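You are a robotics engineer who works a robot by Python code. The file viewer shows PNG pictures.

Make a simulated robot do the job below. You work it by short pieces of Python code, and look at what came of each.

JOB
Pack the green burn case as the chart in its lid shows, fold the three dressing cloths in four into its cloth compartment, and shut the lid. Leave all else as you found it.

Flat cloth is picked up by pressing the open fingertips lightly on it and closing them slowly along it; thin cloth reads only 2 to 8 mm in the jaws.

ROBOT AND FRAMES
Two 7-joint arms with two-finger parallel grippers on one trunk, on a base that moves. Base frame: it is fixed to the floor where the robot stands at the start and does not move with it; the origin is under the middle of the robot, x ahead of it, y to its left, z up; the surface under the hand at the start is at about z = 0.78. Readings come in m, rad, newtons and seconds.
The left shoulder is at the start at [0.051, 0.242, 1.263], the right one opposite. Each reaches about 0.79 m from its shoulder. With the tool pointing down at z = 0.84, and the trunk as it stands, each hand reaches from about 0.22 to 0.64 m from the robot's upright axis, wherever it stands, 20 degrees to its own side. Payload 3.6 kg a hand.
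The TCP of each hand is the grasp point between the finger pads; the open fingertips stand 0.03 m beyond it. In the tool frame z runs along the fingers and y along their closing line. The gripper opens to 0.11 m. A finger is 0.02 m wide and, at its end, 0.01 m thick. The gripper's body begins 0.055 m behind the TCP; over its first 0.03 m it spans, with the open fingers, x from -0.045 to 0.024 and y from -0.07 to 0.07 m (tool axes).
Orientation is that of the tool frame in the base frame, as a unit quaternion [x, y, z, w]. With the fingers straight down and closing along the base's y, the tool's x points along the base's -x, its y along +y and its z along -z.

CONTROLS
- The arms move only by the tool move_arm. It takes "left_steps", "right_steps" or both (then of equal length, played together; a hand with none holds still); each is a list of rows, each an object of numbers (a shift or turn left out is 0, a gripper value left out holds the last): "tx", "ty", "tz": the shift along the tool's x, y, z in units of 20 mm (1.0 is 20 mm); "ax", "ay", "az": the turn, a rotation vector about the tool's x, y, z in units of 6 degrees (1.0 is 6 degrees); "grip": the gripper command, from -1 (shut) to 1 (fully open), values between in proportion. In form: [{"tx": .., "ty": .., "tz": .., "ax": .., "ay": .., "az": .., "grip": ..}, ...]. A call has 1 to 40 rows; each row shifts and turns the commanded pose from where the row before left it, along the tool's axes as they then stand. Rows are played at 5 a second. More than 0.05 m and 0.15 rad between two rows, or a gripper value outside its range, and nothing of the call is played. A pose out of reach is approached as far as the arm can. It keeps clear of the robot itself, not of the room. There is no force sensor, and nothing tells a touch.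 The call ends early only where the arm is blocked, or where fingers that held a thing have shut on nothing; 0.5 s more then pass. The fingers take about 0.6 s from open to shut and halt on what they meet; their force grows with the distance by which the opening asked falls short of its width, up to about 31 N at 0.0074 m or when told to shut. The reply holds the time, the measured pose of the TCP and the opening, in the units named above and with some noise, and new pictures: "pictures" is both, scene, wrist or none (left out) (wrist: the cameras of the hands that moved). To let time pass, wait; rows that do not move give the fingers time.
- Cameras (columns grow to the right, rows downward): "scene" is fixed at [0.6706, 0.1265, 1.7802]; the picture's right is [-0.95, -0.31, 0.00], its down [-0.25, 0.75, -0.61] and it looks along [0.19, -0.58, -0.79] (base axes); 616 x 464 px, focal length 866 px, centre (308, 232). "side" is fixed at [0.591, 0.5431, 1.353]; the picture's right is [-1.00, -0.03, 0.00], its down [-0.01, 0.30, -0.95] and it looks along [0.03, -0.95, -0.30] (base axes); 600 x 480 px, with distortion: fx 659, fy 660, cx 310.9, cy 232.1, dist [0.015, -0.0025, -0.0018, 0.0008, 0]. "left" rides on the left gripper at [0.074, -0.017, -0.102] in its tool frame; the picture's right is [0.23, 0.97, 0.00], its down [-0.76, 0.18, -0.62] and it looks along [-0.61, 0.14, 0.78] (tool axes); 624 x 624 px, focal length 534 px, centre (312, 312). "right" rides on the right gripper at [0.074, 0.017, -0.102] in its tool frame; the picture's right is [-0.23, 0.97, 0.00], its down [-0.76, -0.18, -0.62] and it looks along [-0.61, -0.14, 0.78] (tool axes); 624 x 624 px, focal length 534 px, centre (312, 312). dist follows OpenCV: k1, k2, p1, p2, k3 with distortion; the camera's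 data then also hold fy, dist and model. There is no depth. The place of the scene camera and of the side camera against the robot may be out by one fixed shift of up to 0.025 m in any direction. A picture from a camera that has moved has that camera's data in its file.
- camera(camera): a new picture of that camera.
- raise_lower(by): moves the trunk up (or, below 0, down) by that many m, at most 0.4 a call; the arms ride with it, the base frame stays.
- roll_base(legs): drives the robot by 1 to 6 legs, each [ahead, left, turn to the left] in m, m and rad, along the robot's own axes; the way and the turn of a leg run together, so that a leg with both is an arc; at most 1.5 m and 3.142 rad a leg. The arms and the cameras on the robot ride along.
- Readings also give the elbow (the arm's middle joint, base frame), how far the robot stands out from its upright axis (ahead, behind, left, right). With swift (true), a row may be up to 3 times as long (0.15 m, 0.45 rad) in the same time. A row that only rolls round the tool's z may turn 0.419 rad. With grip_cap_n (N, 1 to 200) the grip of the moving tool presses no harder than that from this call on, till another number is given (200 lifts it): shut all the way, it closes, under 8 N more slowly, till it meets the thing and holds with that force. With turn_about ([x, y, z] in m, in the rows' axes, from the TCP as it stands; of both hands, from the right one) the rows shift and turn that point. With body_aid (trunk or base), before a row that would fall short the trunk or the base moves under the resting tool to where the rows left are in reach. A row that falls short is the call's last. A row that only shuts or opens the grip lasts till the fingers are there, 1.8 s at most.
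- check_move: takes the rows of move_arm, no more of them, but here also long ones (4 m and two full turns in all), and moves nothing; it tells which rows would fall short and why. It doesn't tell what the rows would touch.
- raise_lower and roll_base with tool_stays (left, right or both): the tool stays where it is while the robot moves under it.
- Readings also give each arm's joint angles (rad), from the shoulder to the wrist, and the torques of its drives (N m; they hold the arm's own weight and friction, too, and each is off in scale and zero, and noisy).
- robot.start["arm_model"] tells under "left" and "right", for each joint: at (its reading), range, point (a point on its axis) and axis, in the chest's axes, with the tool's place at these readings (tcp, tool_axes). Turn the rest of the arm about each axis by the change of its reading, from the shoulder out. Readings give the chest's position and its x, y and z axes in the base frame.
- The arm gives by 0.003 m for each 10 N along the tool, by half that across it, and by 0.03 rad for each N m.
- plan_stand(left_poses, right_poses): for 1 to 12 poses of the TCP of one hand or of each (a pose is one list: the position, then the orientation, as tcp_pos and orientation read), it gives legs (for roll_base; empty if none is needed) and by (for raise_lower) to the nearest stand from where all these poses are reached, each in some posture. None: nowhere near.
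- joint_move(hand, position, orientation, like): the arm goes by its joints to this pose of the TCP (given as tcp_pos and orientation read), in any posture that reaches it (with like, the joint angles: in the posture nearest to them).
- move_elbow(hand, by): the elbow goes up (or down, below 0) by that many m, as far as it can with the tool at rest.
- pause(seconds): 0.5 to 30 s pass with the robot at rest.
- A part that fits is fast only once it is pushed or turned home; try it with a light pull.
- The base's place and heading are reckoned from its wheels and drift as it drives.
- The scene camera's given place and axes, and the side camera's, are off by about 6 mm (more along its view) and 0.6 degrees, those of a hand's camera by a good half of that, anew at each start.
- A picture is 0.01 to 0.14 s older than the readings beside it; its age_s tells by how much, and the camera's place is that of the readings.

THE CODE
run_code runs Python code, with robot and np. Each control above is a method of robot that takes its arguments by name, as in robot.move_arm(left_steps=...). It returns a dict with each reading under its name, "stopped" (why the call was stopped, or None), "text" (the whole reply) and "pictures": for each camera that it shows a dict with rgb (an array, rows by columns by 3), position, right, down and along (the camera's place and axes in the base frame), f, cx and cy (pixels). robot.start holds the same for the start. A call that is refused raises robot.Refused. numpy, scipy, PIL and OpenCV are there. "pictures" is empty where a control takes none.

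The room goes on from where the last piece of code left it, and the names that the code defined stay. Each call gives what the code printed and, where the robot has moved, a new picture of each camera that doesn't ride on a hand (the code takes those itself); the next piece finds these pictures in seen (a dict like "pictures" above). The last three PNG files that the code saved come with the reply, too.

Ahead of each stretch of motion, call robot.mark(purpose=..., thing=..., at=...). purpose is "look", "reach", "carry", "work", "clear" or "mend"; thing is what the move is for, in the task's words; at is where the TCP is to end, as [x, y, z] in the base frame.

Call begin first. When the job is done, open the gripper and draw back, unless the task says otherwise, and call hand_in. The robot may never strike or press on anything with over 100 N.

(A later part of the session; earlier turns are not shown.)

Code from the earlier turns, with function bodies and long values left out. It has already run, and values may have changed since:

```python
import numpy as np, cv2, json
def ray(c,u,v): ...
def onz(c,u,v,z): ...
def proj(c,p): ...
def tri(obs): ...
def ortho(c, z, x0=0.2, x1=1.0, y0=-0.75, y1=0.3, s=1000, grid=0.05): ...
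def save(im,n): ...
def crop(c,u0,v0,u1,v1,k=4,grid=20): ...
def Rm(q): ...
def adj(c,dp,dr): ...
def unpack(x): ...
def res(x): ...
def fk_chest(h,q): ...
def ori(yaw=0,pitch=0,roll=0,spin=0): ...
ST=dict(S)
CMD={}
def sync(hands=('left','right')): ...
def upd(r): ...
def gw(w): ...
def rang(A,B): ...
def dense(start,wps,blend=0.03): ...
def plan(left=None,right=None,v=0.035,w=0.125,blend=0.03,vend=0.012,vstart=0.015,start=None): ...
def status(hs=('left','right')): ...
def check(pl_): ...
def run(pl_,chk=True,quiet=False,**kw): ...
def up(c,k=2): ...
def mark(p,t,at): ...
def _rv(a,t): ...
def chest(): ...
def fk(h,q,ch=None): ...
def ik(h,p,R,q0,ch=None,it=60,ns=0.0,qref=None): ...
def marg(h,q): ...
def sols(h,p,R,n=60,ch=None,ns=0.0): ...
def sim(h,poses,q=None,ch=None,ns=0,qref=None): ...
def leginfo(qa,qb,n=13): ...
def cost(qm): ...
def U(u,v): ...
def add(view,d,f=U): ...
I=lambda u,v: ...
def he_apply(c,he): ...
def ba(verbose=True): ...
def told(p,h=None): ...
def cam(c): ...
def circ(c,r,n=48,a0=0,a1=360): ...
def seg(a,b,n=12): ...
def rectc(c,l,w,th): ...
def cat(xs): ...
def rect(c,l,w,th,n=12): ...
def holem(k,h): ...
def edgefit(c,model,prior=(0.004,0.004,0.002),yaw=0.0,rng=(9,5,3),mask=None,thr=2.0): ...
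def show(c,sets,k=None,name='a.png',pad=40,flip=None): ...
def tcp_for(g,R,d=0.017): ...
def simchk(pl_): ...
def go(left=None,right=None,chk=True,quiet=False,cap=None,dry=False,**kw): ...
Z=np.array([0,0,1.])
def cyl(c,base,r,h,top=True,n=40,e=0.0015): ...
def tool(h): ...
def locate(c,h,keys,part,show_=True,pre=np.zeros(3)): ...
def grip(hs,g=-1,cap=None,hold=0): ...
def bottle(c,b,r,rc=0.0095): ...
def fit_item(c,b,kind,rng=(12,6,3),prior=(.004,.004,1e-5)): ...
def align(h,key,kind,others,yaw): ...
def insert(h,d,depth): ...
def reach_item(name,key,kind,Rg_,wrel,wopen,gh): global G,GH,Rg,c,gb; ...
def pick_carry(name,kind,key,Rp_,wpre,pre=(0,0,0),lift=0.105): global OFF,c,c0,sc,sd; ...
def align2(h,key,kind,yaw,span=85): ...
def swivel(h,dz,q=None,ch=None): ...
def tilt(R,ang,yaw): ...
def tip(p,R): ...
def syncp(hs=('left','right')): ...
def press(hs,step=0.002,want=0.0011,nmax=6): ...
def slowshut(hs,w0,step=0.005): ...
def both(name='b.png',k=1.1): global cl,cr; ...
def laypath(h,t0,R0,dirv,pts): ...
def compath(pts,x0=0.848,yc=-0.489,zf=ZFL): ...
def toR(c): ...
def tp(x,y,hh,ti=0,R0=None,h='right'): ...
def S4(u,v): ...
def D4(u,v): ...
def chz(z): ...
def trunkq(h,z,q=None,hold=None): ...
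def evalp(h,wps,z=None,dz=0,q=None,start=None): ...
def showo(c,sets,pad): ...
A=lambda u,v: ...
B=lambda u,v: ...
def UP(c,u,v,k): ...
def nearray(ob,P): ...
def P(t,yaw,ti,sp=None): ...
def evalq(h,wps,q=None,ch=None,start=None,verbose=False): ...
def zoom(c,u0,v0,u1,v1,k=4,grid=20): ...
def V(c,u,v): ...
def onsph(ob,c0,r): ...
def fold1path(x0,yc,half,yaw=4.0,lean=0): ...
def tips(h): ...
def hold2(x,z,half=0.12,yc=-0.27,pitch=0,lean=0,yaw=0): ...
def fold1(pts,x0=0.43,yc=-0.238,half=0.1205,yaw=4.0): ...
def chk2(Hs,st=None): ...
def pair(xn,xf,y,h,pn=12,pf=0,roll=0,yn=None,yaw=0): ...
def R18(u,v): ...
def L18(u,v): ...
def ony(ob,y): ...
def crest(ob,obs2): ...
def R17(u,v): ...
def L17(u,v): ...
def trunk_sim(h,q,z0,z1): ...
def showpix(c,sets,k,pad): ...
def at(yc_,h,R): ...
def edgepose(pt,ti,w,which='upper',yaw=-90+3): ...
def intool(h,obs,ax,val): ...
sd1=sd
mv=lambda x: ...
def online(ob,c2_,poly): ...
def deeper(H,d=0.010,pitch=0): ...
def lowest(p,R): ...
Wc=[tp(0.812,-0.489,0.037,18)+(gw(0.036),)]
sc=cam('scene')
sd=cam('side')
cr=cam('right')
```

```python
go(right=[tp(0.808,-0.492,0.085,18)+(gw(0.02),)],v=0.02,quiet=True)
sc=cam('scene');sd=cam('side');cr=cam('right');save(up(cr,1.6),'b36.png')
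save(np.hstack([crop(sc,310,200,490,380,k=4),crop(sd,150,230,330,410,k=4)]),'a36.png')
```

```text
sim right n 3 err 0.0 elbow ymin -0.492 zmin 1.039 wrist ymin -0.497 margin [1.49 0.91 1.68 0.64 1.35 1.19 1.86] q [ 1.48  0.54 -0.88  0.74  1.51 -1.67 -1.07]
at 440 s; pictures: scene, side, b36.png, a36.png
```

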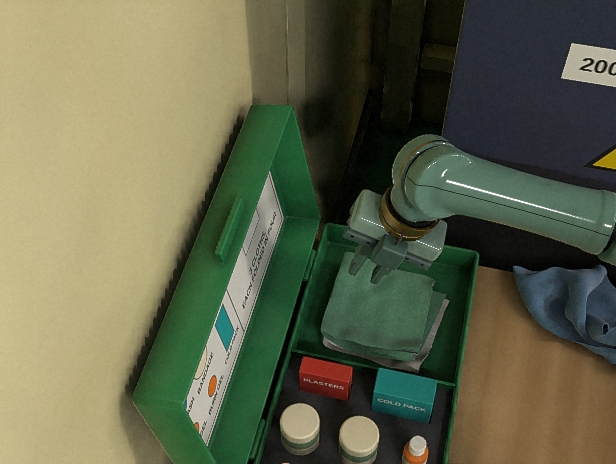

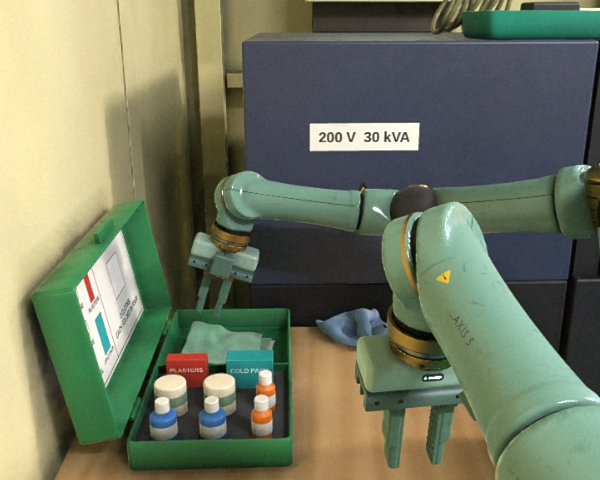

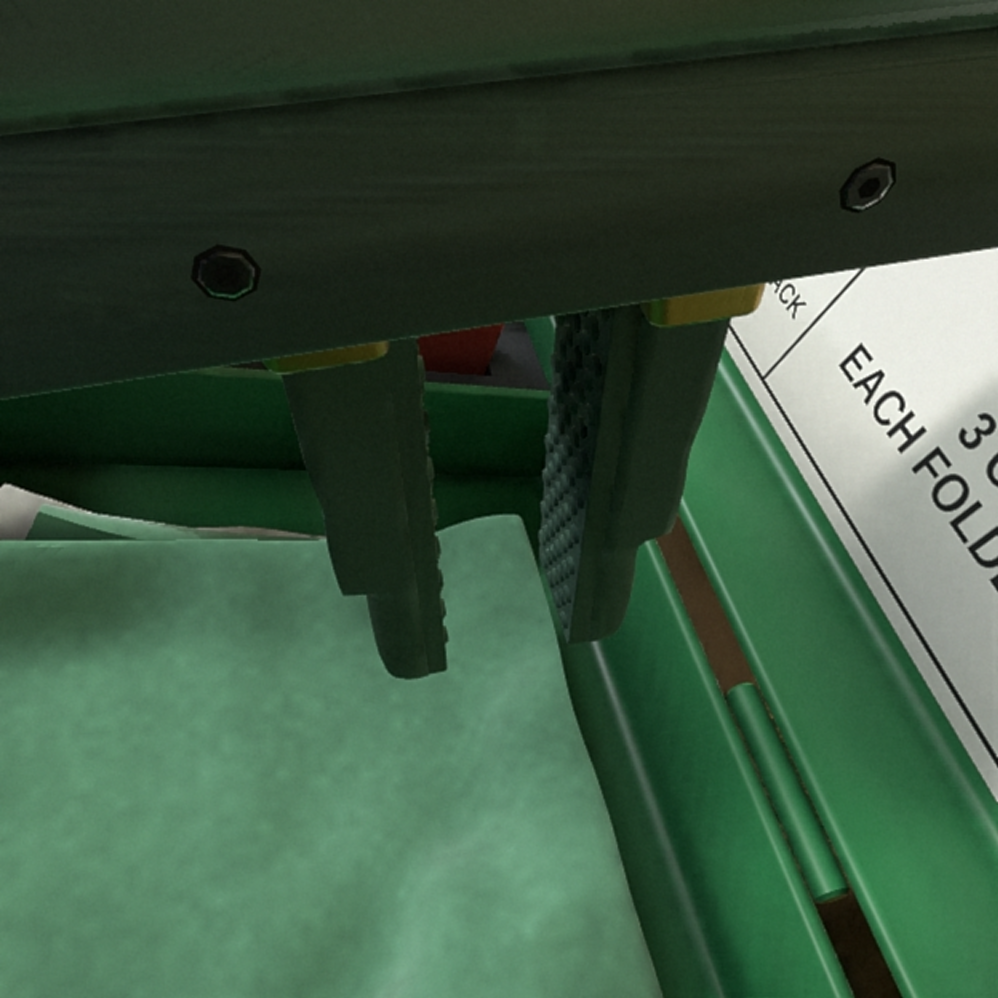

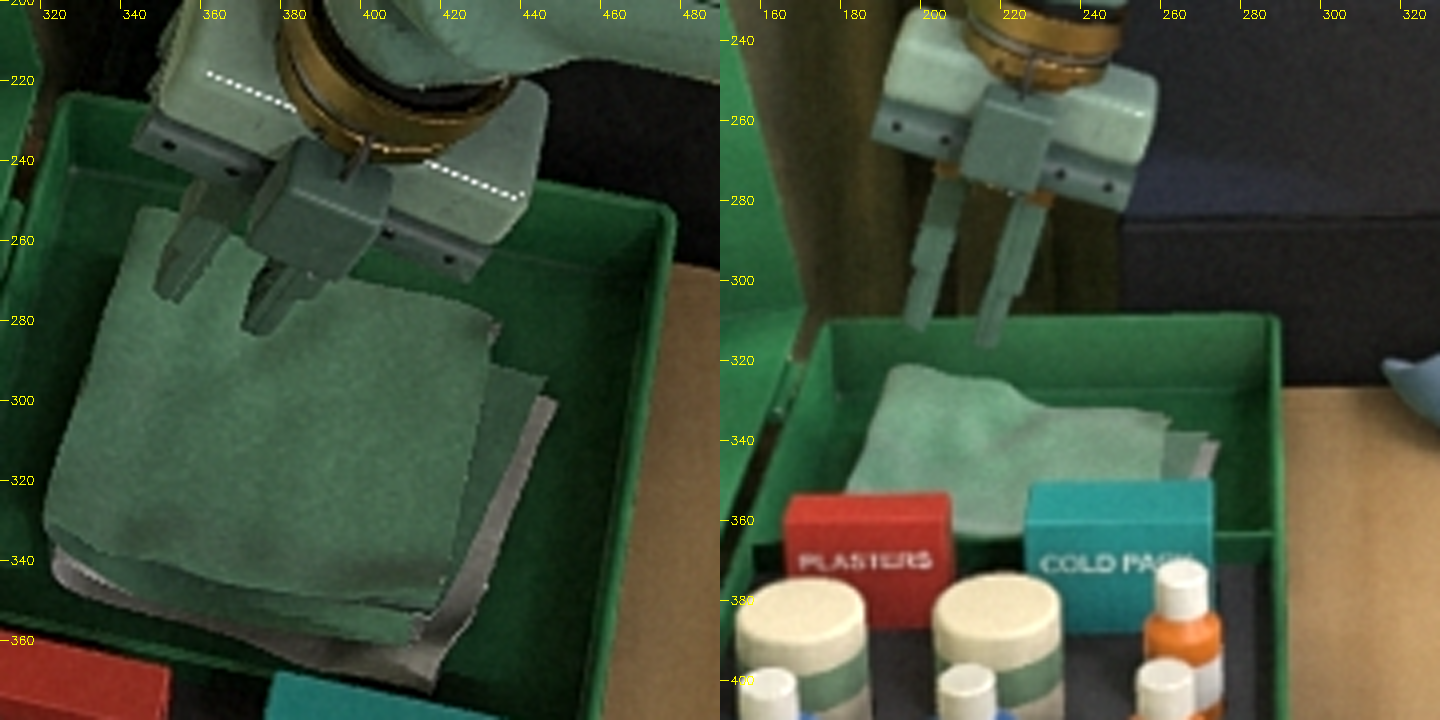

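```python
print('bottom open',tri([(sc,446.5,294),(sd,272,338)]),'top open',tri([(sc,433,279),(sd,261.5,333)]),'fold R',tri([(sc,345,252),(sd,196,321)]))
im=np.mean([cam('scene')['rgb'].astype(float) for i in range(4)],0);d_=dict(sc);d_['rgb']=np.clip(im*1.5,0,255).astype(np.uint8)
save(ortho(d_,0.80,0.64,0.9,-0.61,-0.36,3500,0.02),'d37.png')
im=np.mean([cam('side')['rgb'].astype(float) for i in range(4)],0);e_=dict(sd);e_['rgb']=np.clip(im*1.3,0,255).astype(np.uint8)
save(np.vstack([crop(d_,500,250,616,375,8,10)[:, :920],crop(e_,308,300,400,365,10,10)]),'e37.png')
```

```text
bottom open (array([ 0.7032, -0.5407,  0.794 ]), [0.0, 0.0]) top open (array([ 0.7255, -0.5591,  0.7947]), [0.0009, 0.0009]) fold R (array([ 0.8477, -0.546 ,  0.8235]), [0.003, 0.003])
at 440 s; pictures: d37.png, e37.png
```

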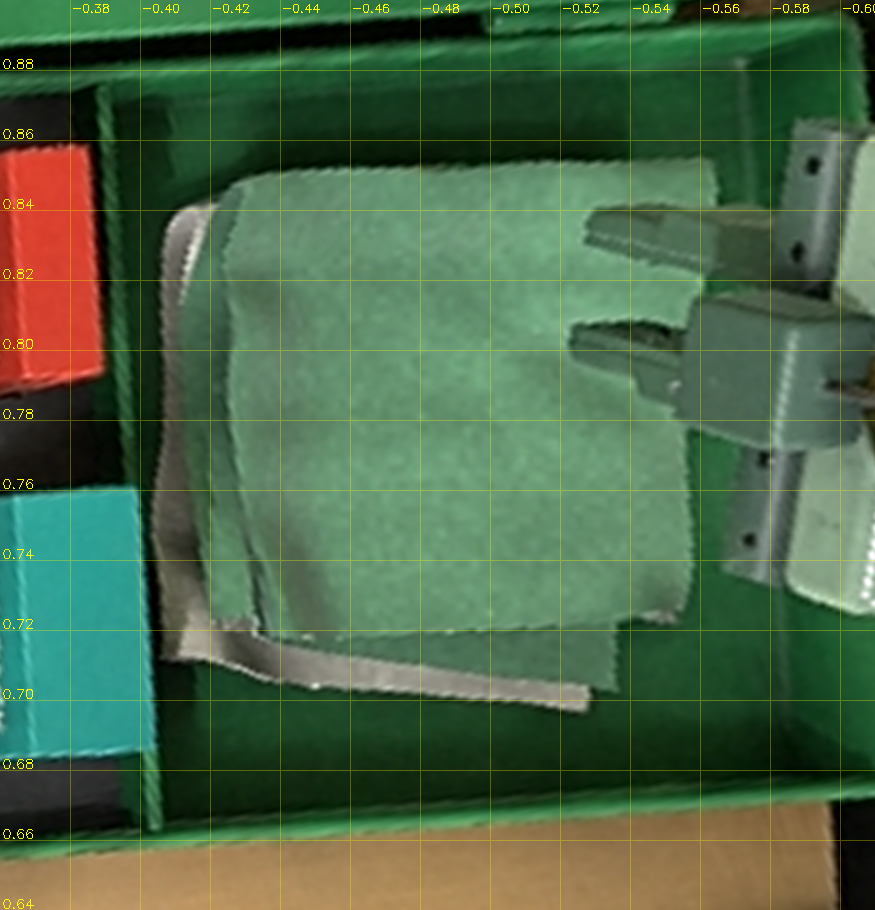

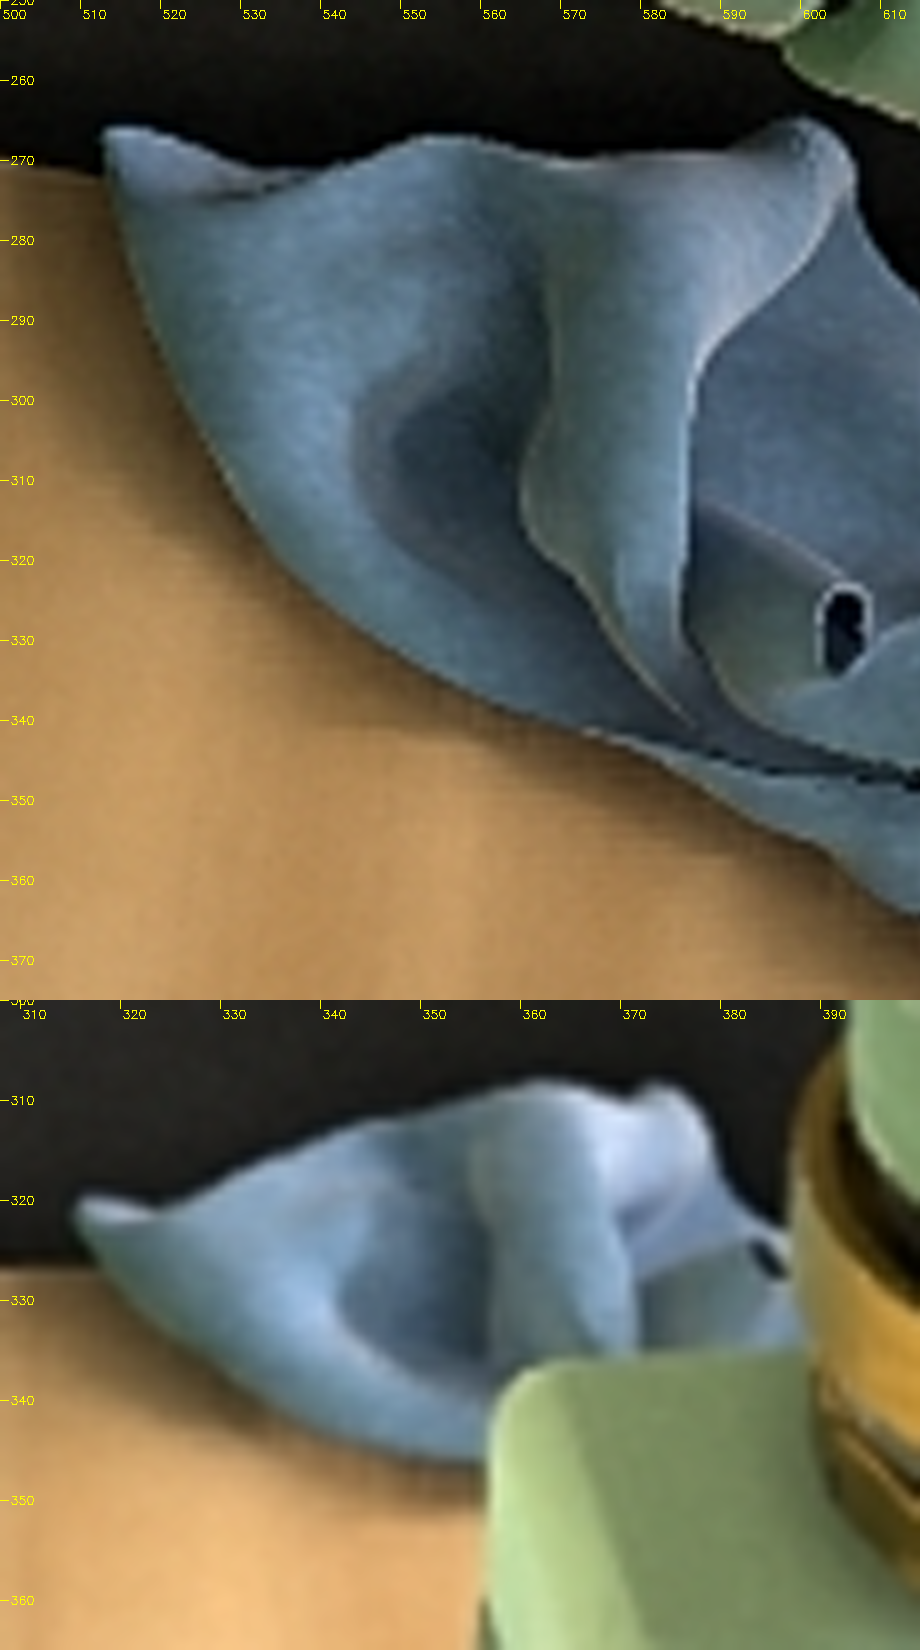

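```python
Wc=[tp(0.775,-0.505,0.05,10)+(gw(0.0125),),tp(0.758,-0.508,0.015,5)]
mark('work','green dressing cloth',tp(0.738,-0.492,0.012,5)[0])
go(right=Wc,v=0.025,vend=0.005)
press(['right'],step=0.002,want=-0.0003,nmax=4)
status(['right'])
cr=cam('right');save(up(cr,1.4),'b38.png')
```

```text
sim right n 5 err 0.0002 elbow ymin -0.493 zmin 1.031 wrist ymin -0.509 margin [1.5  0.91 1.67 0.57 1.3  1.08 1.9 ] q [ 1.42  0.51 -0.9   0.61  1.56 -1.78 -1.1 ]
right tcp [0.7537, -0.5077, 0.8238] err [-1.7  0.5 -0.7] rot 0.6 w 0.0118 elbow [0.4489, -0.4861, 1.0281] q [1.401, 0.518, -0.887, 0.646, 1.553, -1.801, -1.066]
t 441.7 chest [0.162, -0.1083, 1.1205] [0.9769, -0.0017, -0.2139] base [0.0853, -0.108, -0.004] out [0.72, 0.33, 0.51, 0.5]
  z {'right': (0.8238, np.float64(-0.7), 19.54)}
  z {'right': (0.8213, np.float64(-1.2), 18.82)}
  z {'right': (0.8195, np.float64(-1.0), 18.56)}
  z {'right': (0.8189, np.float64(0.4), 18.14)}
right tcp [0.7536, -0.5086, 0.8189] err [-1.8 -0.4  0.4] rot 0.6 w 0.0118 elbow [0.4491, -0.4841, 1.0269] q [1.398, 0.513, -0.887, 0.628, 1.543, -1.782, -1.084]
t 443.2 chest [0.1618, -0.1082, 1.1206] [0.9769, -0.0018, -0.2137] base [0.0853, -0.108, -0.004] out [0.72, 0.33, 0.51, 0.5]
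at 443 s; pictures: scene, side, b38.png
```

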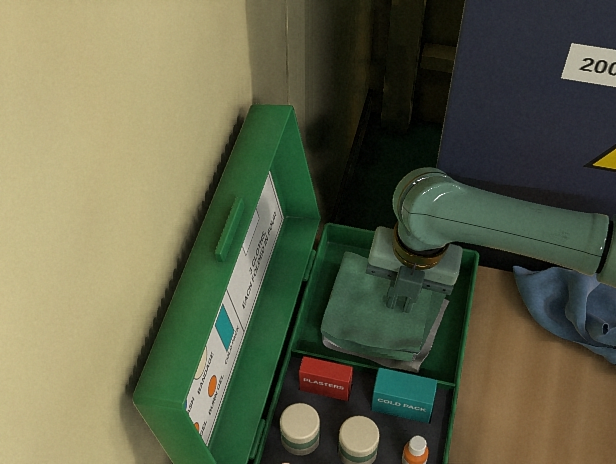

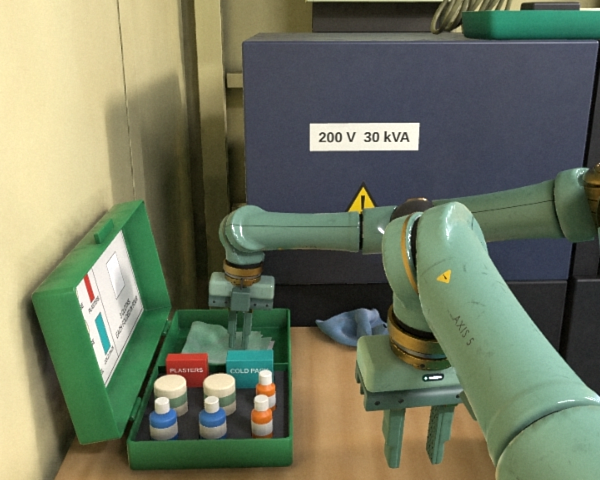

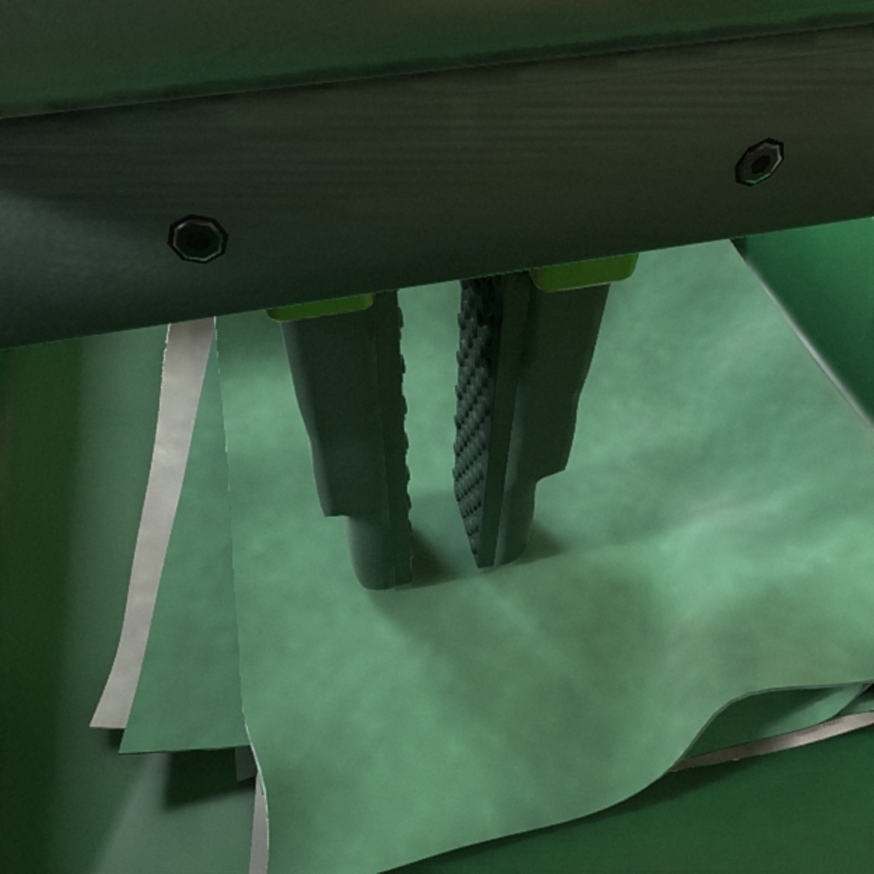

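```python
p0,R0_,_=CMD['right']
p1=p0+[-0.022,0.014,0.0005]
go(right=[(p0+[-0.002,0.002,0.0005],R0_),(p1,R0_),(p1+[0,0,0.06],R0_),(p1+[-0.045,0.03,0.12],R0_)],v=[0.008,0.008,0.025,0.035],blend=0.003)
sc=cam('scene');sd=cam('side');cr=cam('right');save(up(cr,1.4),'b39.png')
im=np.mean([cam('scene')['rgb'].astype(float) for i in range(3)],0);d_=dict(sc);d_['rgb']=np.clip(im*1.5,0,255).astype(np.uint8)
save(ortho(d_,0.80,0.64,0.9,-0.61,-0.36,3500,0.02),'d39.png');save(crop(sd,170,290,310,390,k=7),'c39.png')
```

```text
sim right n 9 err 0.0001 elbow ymin -0.554 zmin 1.011 wrist ymin -0.505 margin [1.54 0.94 1.65 0.66 0.86 0.6  1.95] q [ 1.42  0.78 -0.91  1.35  2.01 -2.26 -0.41]
right tcp [0.6871, -0.4646, 0.9378] err [-1.3 -0.4 -1.2] rot 0.6 w 0.0118 elbow [0.4058, -0.5581, 1.0539] q [1.445, 0.803, -0.962, 1.365, 2.012, -2.232, -0.407]
t 445.4 chest [0.1621, -0.1083, 1.1202] [0.9768, -0.0017, -0.2142] base [0.0853, -0.108, -0.004] out [0.66, 0.33, 0.51, 0.52]
at 445 s; pictures: scene, side, b39.png, d39.png, c39.png
```

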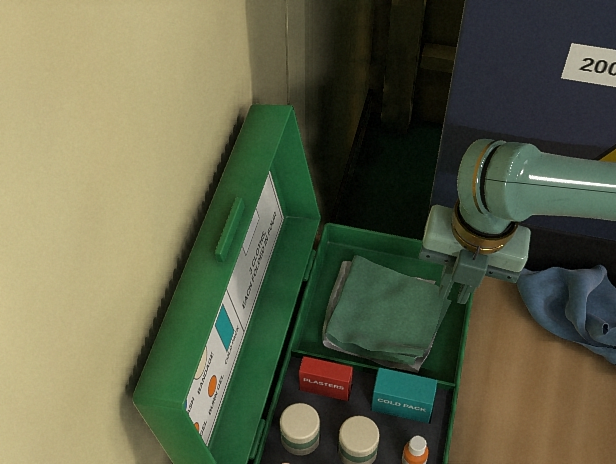

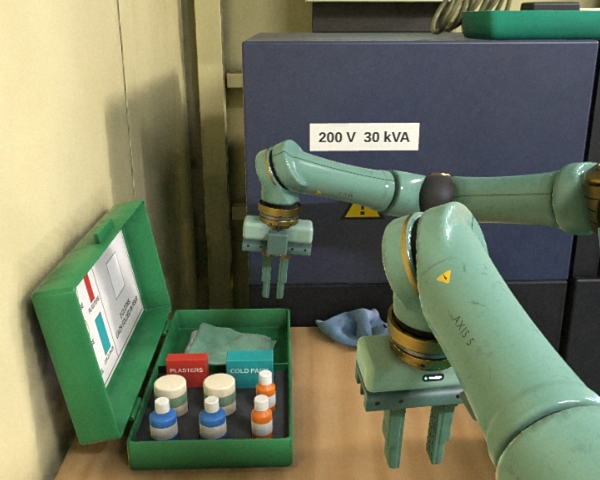

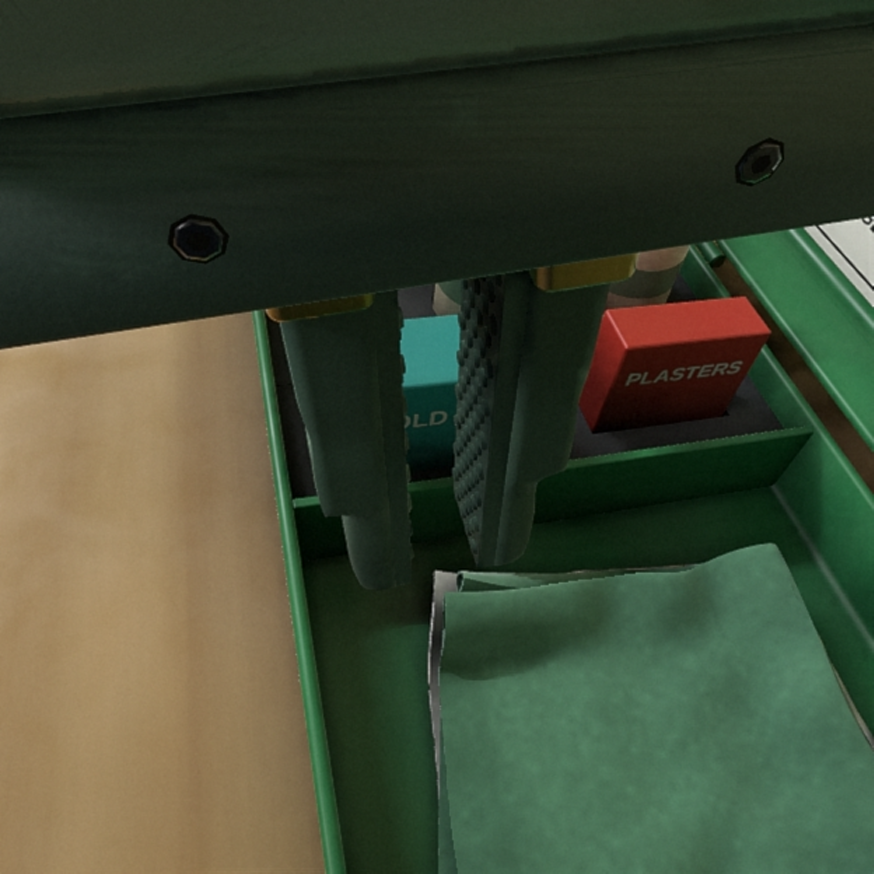

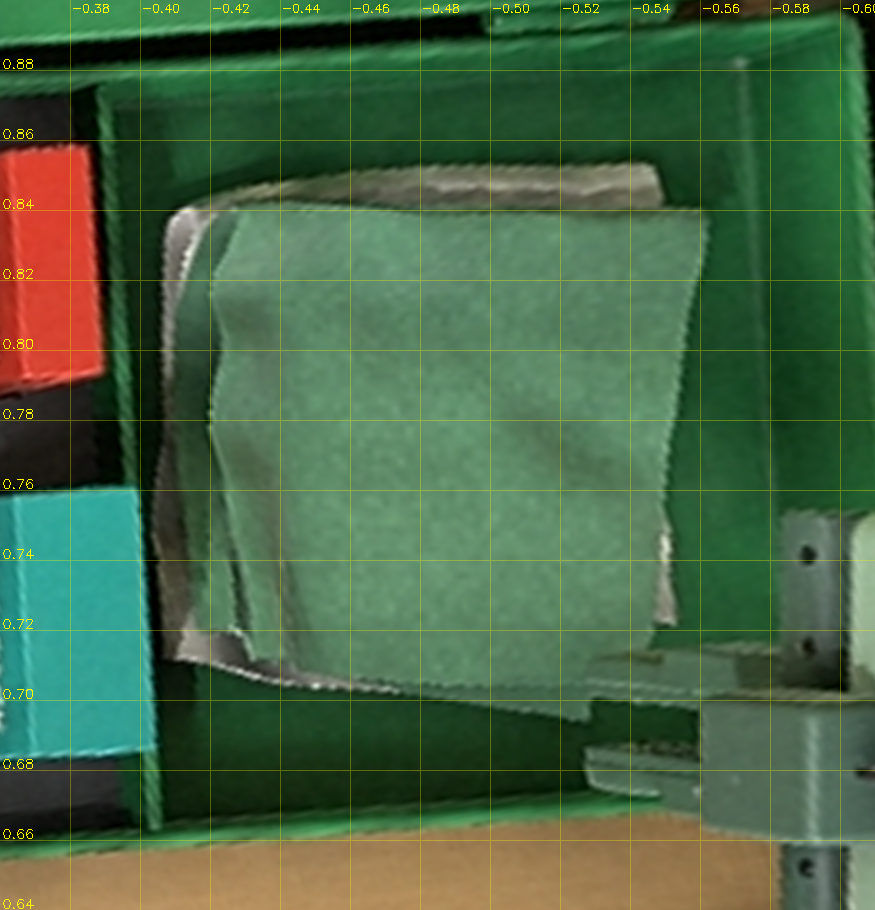

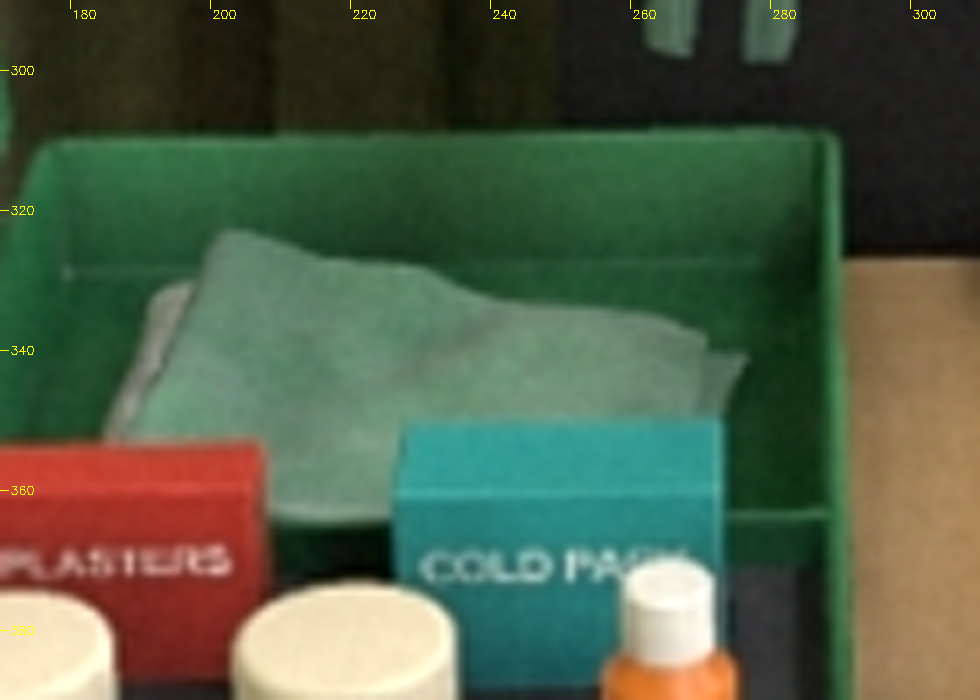

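```python
im=np.mean([cam('scene')['rgb'].astype(float) for i in range(6)],0);d_=dict(sc);d_['rgb']=np.clip(im*1.8,0,255).astype(np.uint8)
save(crop(d_,405,260,465,315,14,5),'e40.png')
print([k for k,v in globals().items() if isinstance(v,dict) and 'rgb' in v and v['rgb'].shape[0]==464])
for uv in ((434.5,281),(449,299),(441,283),(449,296)): print(uv,onz(sc,*uv,0.789).round(3))
```

```text
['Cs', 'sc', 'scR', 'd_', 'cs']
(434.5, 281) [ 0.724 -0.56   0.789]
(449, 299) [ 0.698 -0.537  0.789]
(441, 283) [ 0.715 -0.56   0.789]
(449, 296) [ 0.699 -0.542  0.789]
at 445 s; pictures: e40.png
```

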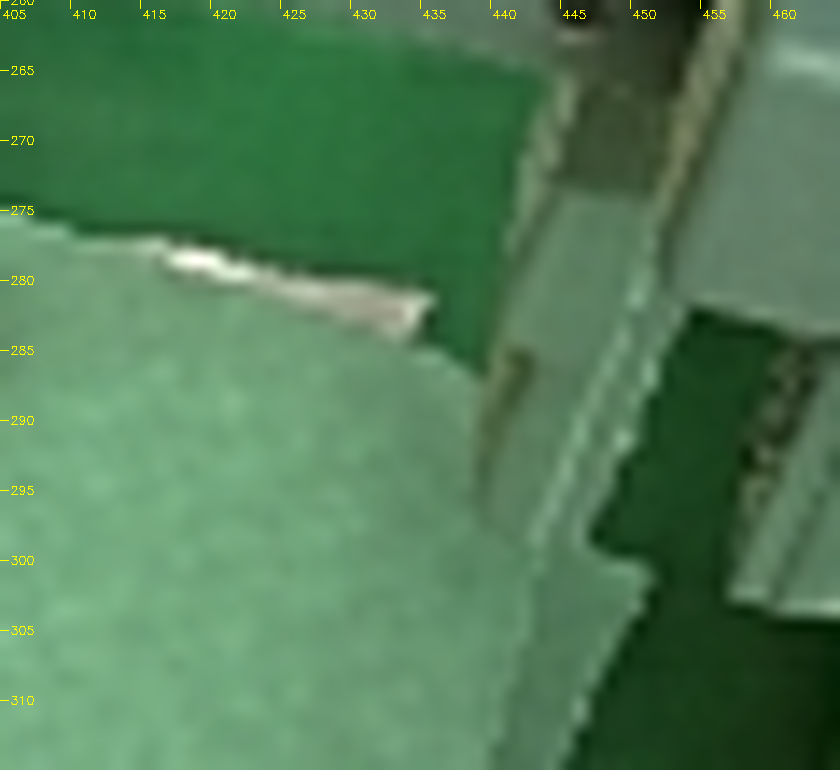

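```python
def ride_sim(h,q,z0,z1):
    p,R,_,_=fk(h,q,chz(z0));E=[]
    for zz in np.linspace(z0,z1,14): q,e,pts=ik(h,p+(zz-z0)*Z,R,q,chz(zz));E.append((e,pts[3][1],pts[3][2],marg(h,q).min()))
    E=np.array(E);print('  ride',h,'err',E[:,0].max().round(4),'elbow y',E[:,1].min().round(3),'z',E[:,2].min().round(3),'marg',E[:,3].min().round(2),q.round(2));return q,p+(z1-z0)*Z,R
qn=np.array(ST['right_joint angles'])
q1,p1_,R1_=ride_sim('right',qn,1.12,1.305)
st={'right':[p1_,R1_,-1]};CH=chz(1.305)
for dz in (0,-0.06,-0.12):
    q0=swivel('right',dz,q1,CH) if dz else q1
    print('dz',dz)
    for yaw,ti in ((-30,10),(-60,15),(-90,15)):
        evalq('right',[P([0.58,-0.42,1.0],30,0),P([0.50,-0.48,0.92],yaw,ti),P([0.50,-0.54,0.80],yaw,ti)],q0,CH,st)
```

```text
ride right err 0.0002 elbow y -0.559 z 1.054 marg 0.63 [ 1.38  0.61 -0.97  0.99  1.86 -2.16 -0.63]
dz 0
right err 0.0 elbow min [ 0.236 -0.625  1.169] end [ 0.237 -0.61   1.169] wrist ymin -0.521 marg [1.61 1.05 1.32 0.63 0.92 0.71 1.29] q [ 0.7   1.06 -1.24  1.51  1.28 -1.13  1.4 ]
right err 0.0 elbow min [ 0.251 -0.614  1.164] end [ 0.251 -0.601  1.164] wrist ymin -0.491 marg [1.61 1.05 1.25 0.62 0.92 0.71 0.62] q [ 0.76  1.02 -1.32  1.53  1.18 -1.29  2.12]
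right err 0.0 elbow min [ 0.275 -0.601  1.162] end [ 0.275 -0.586  1.162] wrist ymin -0.483 marg [1.61 1.05 1.18 0.71 0.92 0.71 0.08] q [ 0.85  0.94 -1.38  1.42  1.33 -1.43  2.62]
dz -0.06
right err 0.0002 elbow min [ 0.179 -0.54   1.051] end [ 0.18  -0.527  1.051] wrist ymin -0.521 marg [1.31 0.68 2.12 0.63 0.95 0.02 1.39] q [ 0.16  0.62 -0.15  1.51  1.03 -1.66  1.12]
right err 0.0002 elbow min [ 0.189 -0.541  1.06 ] end [ 0.19  -0.536  1.06 ] wrist ymin -0.491 marg [1.36 0.67 2.12 0.62 0.95 0.02 0.75] q [ 0.21  0.67 -0.33  1.53  0.94 -1.69  1.82]
right err 0.0002 elbow min [ 0.221 -0.549  1.072] end [ 0.222 -0.537  1.072] wrist ymin -0.483 marg [1.51 0.67 2.05 0.7  0.95 0.02 0.08] q [ 0.35  0.68 -0.48  1.42  1.06 -1.82  2.43]
dz -0.12
right err 0.004 elbow min [ 0.237 -0.399  1.011] end [ 0.237 -0.346  1.011] wrist ymin -0.521 marg [1.5  0.07 1.86 0.63 1.69 0.02 2.47] q [ 0.35 -0.07  0.67  1.51  0.37 -1.83  0.43]
right err 0.004 elbow min [ 0.235 -0.399  1.011] end [ 0.235 -0.324  1.011] wrist ymin -0.491 marg [1.5  0.02 1.91 0.62 1.69 0.02 2.04] q [ 0.34 -0.14  0.65  1.53  0.14 -1.72  0.93]
right err 0.004 elbow min [ 0.258 -0.398  1.021] end [ 0.258 -0.324  1.021] wrist ymin -0.483 marg [1.58 0.02 1.91 0.7  1.69 0.02 1.47] q [ 0.42 -0.14  0.65  1.42  0.02 -1.79  1.52]
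at 445 s; pictures: none, as the robot has not moved
```

```python
q2=trunk_sim('right',qn,1.12,1.305)
st={'right':[CMD['right'][0],CMD['right'][1],-1]}
print(fk('right',q2,CH)[2][3].round(3))
for dz in (0,-0.02,-0.035,-0.05):
    q0=swivel('right',dz,q2,CH) if dz else q2
    print('dz',dz)
    for yaw,ti in ((0,15),(-45,15)):
        evalq('right',[P([0.56,-0.46,0.93],20,10),P([0.48,-0.48,0.92],yaw,ti),P([0.50,-0.54,0.80],yaw,ti)],q0,CH,st)
```

```text
trunk right err 0.0 elbow y -0.559 z 1.054 marg 0.63 [ 1.12  0.48 -0.96  0.71  1.49 -1.63 -1.03]
[ 0.385 -0.474  1.178]
dz 0
right err 0.0 elbow min [ 0.194 -0.637  1.155] end [ 0.202 -0.614  1.155] wrist ymin -0.54 marg [1.59 0.94 1.62 0.55 1.26 1.17 1.92] q [ 0.44  1.08 -0.93  1.54  1.21 -1.01  0.75]
right err 0.0 elbow min [ 0.217 -0.62   1.141] end [ 0.221 -0.6    1.141] wrist ymin -0.5 marg [1.66 0.93 1.58 0.54 1.26 1.15 0.93] q [ 0.51  1.   -0.98  1.56  1.1  -1.3   1.76]
dz -0.02
right err 0.0 elbow min [ 0.152 -0.589  1.074] end [ 0.161 -0.56   1.074] wrist ymin -0.54 marg [1.21 0.85 1.97 0.55 1.37 0.88 2.03] q [ 0.1   0.76 -0.23  1.54  1.11 -1.38  0.55]
right err 0.0 elbow min [ 0.176 -0.572  1.07 ] end [ 0.181 -0.551  1.07 ] wrist ymin -0.5 marg [1.32 0.84 1.97 0.54 1.37 0.77 1.05] q [ 0.18  0.73 -0.35  1.56  0.96 -1.57  1.54]
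dz -0.035
right err 0.0 elbow min [ 0.168 -0.442  0.998] end [ 0.173 -0.437  1.007] wrist ymin -0.54 marg [1.27 0.46 2.18 0.55 1.73 0.33 2.03] q [ 0.13  0.25  0.34  1.54  0.84 -1.73  0.19]
right err 0.0 elbow min [ 0.184 -0.442  0.998] end [ 0.185 -0.41   1.002] wrist ymin -0.5 marg [1.31 0.3  2.18 0.54 1.73 0.35 1.85] q [ 0.16  0.17  0.3   1.56  0.56 -1.78  1.03]
dz -0.05
right err 0.0 elbow min [ 0.228 -0.401  1.008] end [ 0.228 -0.346  1.008] wrist ymin -0.54 marg [1.48 0.06 1.76 0.55 2.22 0.47 1.89] q [ 0.33 -0.08  0.75  1.54  0.51 -1.8  -0.19]
right err 0.001 elbow min [ 0.228 -0.401  1.008] end [ 0.228 -0.327  1.008] wrist ymin -0.5 marg [1.47 0.02 1.83 0.54 2.22 0.47 1.88] q [ 0.32 -0.13  0.67  1.56  0.23 -1.71  0.64]
at 445 s; pictures: none, as the robot has not moved
```

```python
mark('reach','blue dressing cloth',[0.47,-0.52,0.84])
r=upd(robot.raise_lower(by=1.305-ST['chest position'][2],tool_stays='both'));print(r['stopped']);syncp()
upd(robot.move_elbow(hand='right',by=-0.032));status()
WR=[(*P([0.56,-0.465,0.92],35,5),gw(0.05)),(*P([0.445,-0.505,0.915],-10,2),gw(0.08))]
evalq('right',WR)
go(right=WR,dry=True)
```

```text
None
left tcp [0.5183, 0.0351, 0.9899] err [0.  0.3 0.5] rot 0.4 w 0.0296 elbow [0.3559, 0.3101, 1.1819] q [1.112, 0.689, -1.307, 1.838, 1.747, -1.721, 0.223]
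right tcp [0.6872, -0.4636, 0.938] err [-0.2  0.3  0.4] rot 0.5 w 0.0118 elbow [0.383, -0.4489, 1.1541] q [1.016, 0.363, -0.471, 0.7, 1.147, -1.785, -1.08]
t 449.8 chest [0.1074, -0.1081, 1.3055] [0.998, -0.0018, -0.0627] base [0.0853, -0.108, -0.004] out [0.66, 0.33, 0.49, 0.46]
right err 0.0 elbow min [ 0.16  -0.561  1.068] end [ 0.16  -0.561  1.075] wrist ymin -0.504 marg [1.24 0.8  2.13 0.57 1.26 0.55 1.72] q [ 0.08  0.74 -0.02  1.95  1.6  -2.29  1.28]
 sim right n 15 err 0.0 elbow ymin -0.561 zmin 1.068 wrist ymin -0.504 margin [1.24 0.8  2.13 0.57 1.26 0.55 1.72] q [ 0.08  0.74 -0.02  1.95  1.6  -2.29  1.28]
every row is in reach
at 450 s; pictures: scene, side
```

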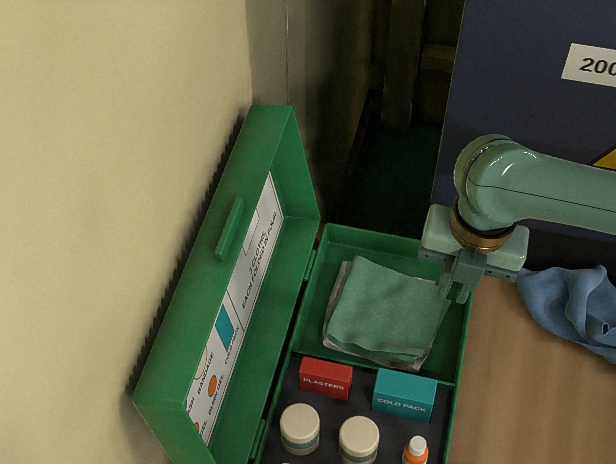

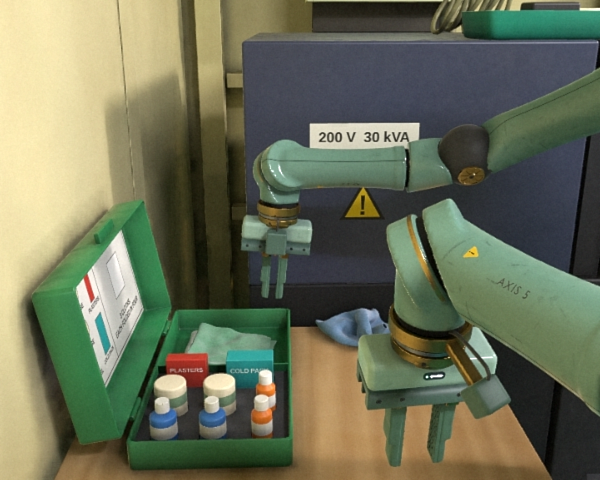

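```python
WR=[(*P([0.56,-0.46,0.92],35,5),gw(0.05)),(*P([0.45,-0.49,0.915],-15,2),gw(0.08))]
go(right=WR)
cr=cam('right');cb0=cr;sd=cam('side');sc=cam('scene')
save(np.clip(zoom(cr,0,180,624,624,2.6,20).astype(float)*1.4,0,255).astype(np.uint8),'b41.png')
```

```text
sim right n 16 err 0.0 elbow ymin -0.555 zmin 1.065 wrist ymin -0.488 margin [1.27 0.8  2.13 0.56 1.26 0.53 1.58] q [ 0.12  0.72 -0.07  1.95  1.6  -2.32  1.42]
right tcp [0.4483, -0.4886, 0.9472] err [-0.7  1.1  2.2] rot 0.4 w 0.0798 elbow [0.1691, -0.5381, 1.0568] q [0.117, 0.649, -0.01, 1.965, 1.621, -2.442, 1.459]
t 453.4 chest [0.107, -0.1083, 1.3052] [0.998, -0.0017, -0.0626] base [0.0853, -0.108, -0.004] out [0.49, 0.33, 0.49, 0.5]
at 453 s; pictures: scene, side, b41.png
```

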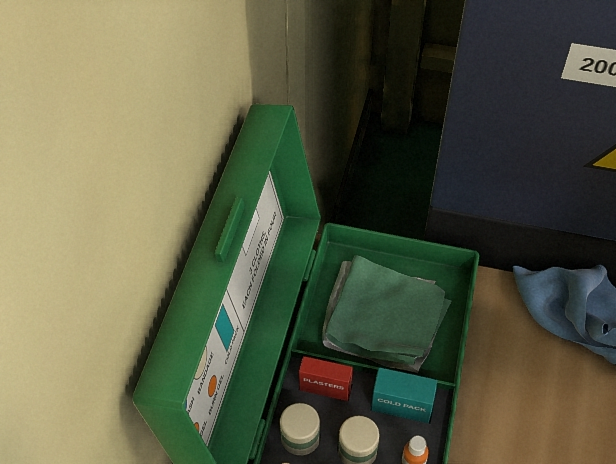

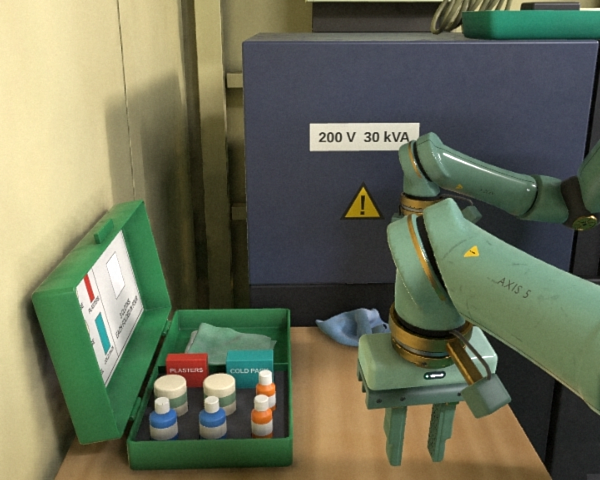

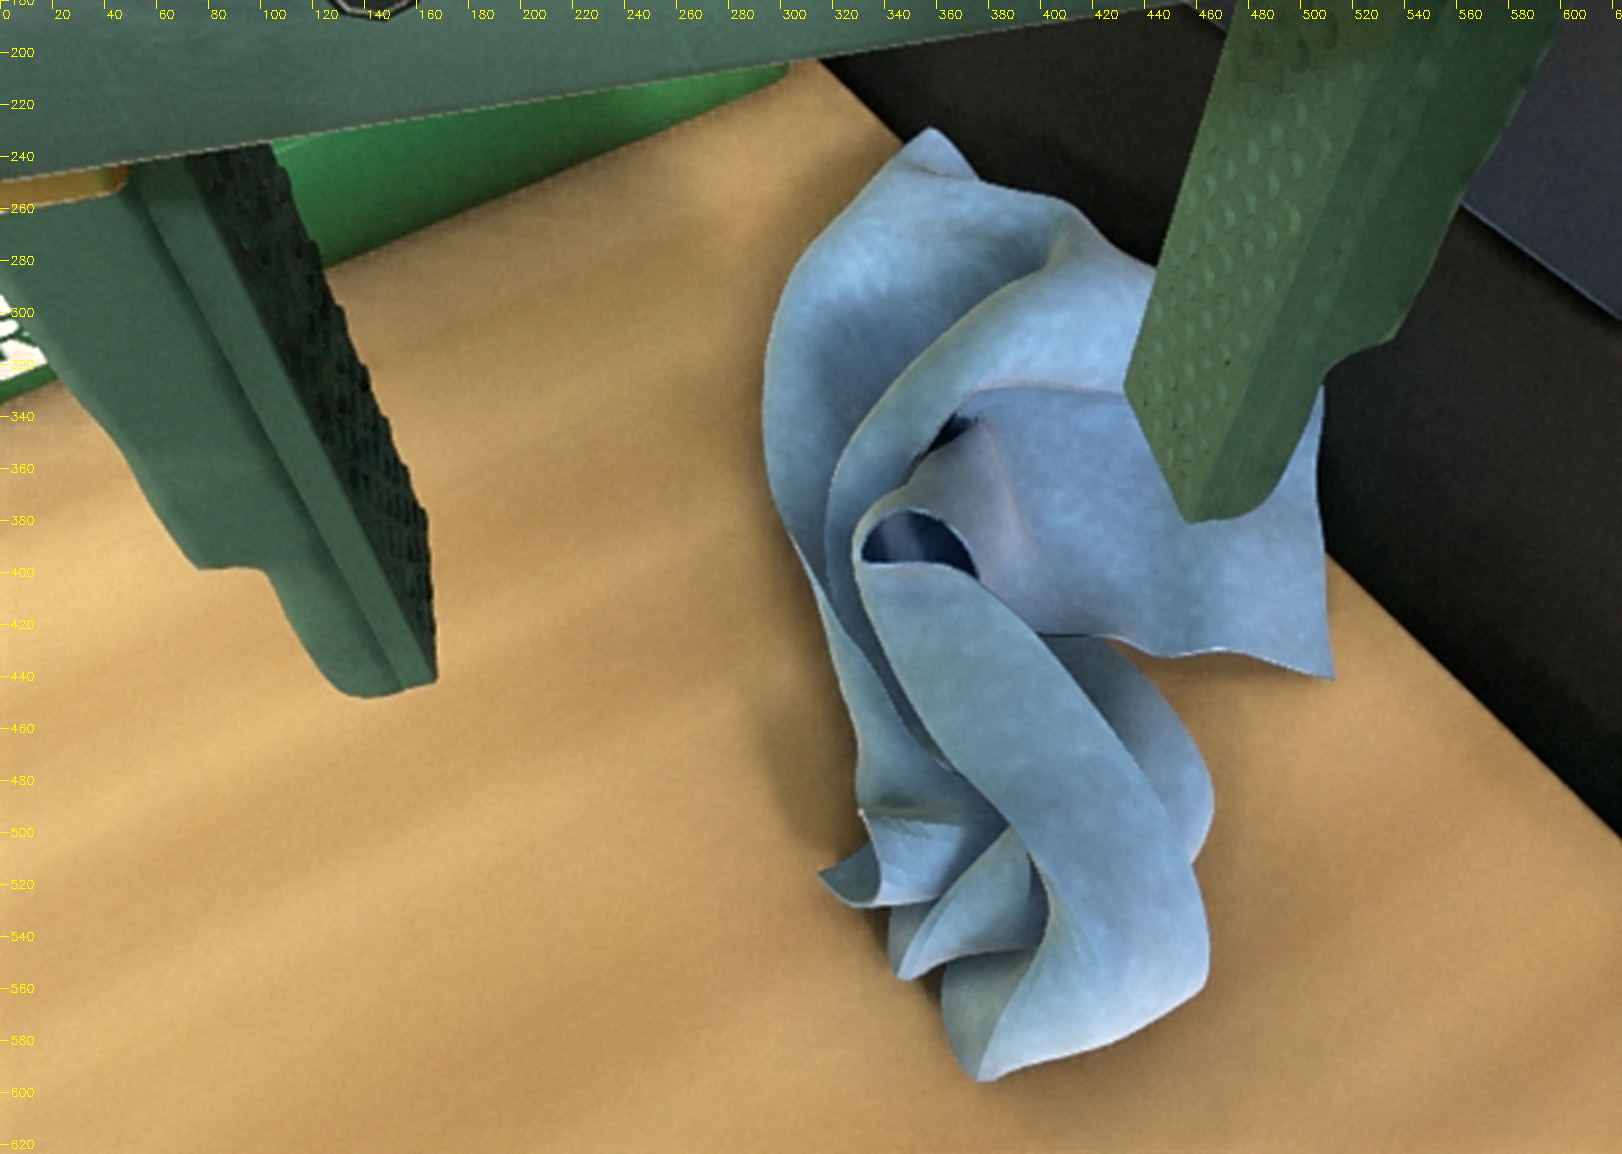

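```python
im=np.mean([cam('right')['rgb'].astype(float) for i in range(4)],0);cbm=dict(cr);cbm['rgb']=np.clip(im*1.5,0,255).astype(np.uint8)
save(np.hstack([zoom(cbm,295,460,425,610,7,10),np.pad(zoom(cbm,325,210,405,290,7,10),((0,490),(0,0),(0,0)))]),'b42.png')
e_=dict(sd1);e_['rgb']=np.clip(sd1['rgb']*1.3,0,255).astype(np.uint8)
cands=[k for k,v in globals().items() if isinstance(v,dict) and 'rgb' in v and v['rgb'].shape[0]==480];print(cands)
save(np.vstack([crop(globals()[k],310,300,440,365,7,10) for k in cands if k in('Cd','sdR','cd','sd0')][:3]),'c42.png')
for uv in ((513,441),(315,516),(358,229),(378,595)):
    print(uv,[onz(*V(cr,*uv),z).round(3) for z in (0.782,0.80,0.82)])
```

```text
['Cd', 'e_', 's3', 'cc', 'sd', 'sdR', 'cd', 'sd0', 'sd1']
(513, 441) [array([ 0.442, -0.607,  0.782]), array([ 0.437, -0.596,  0.8  ]), array([ 0.432, -0.584,  0.82 ])]
(315, 516) [array([ 0.458, -0.495,  0.782]), array([ 0.452, -0.491,  0.8  ]), array([ 0.446, -0.488,  0.82 ])]
(358, 229) [array([ 0.629, -0.625,  0.782]), array([ 0.611, -0.613,  0.8  ]), array([ 0.592, -0.6  ,  0.82 ])]
(378, 595) [array([ 0.414, -0.502,  0.782]), array([ 0.411, -0.499,  0.8  ]), array([ 0.408, -0.495,  0.82 ])]
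at 453 s; pictures: b42.png, c42.png
```

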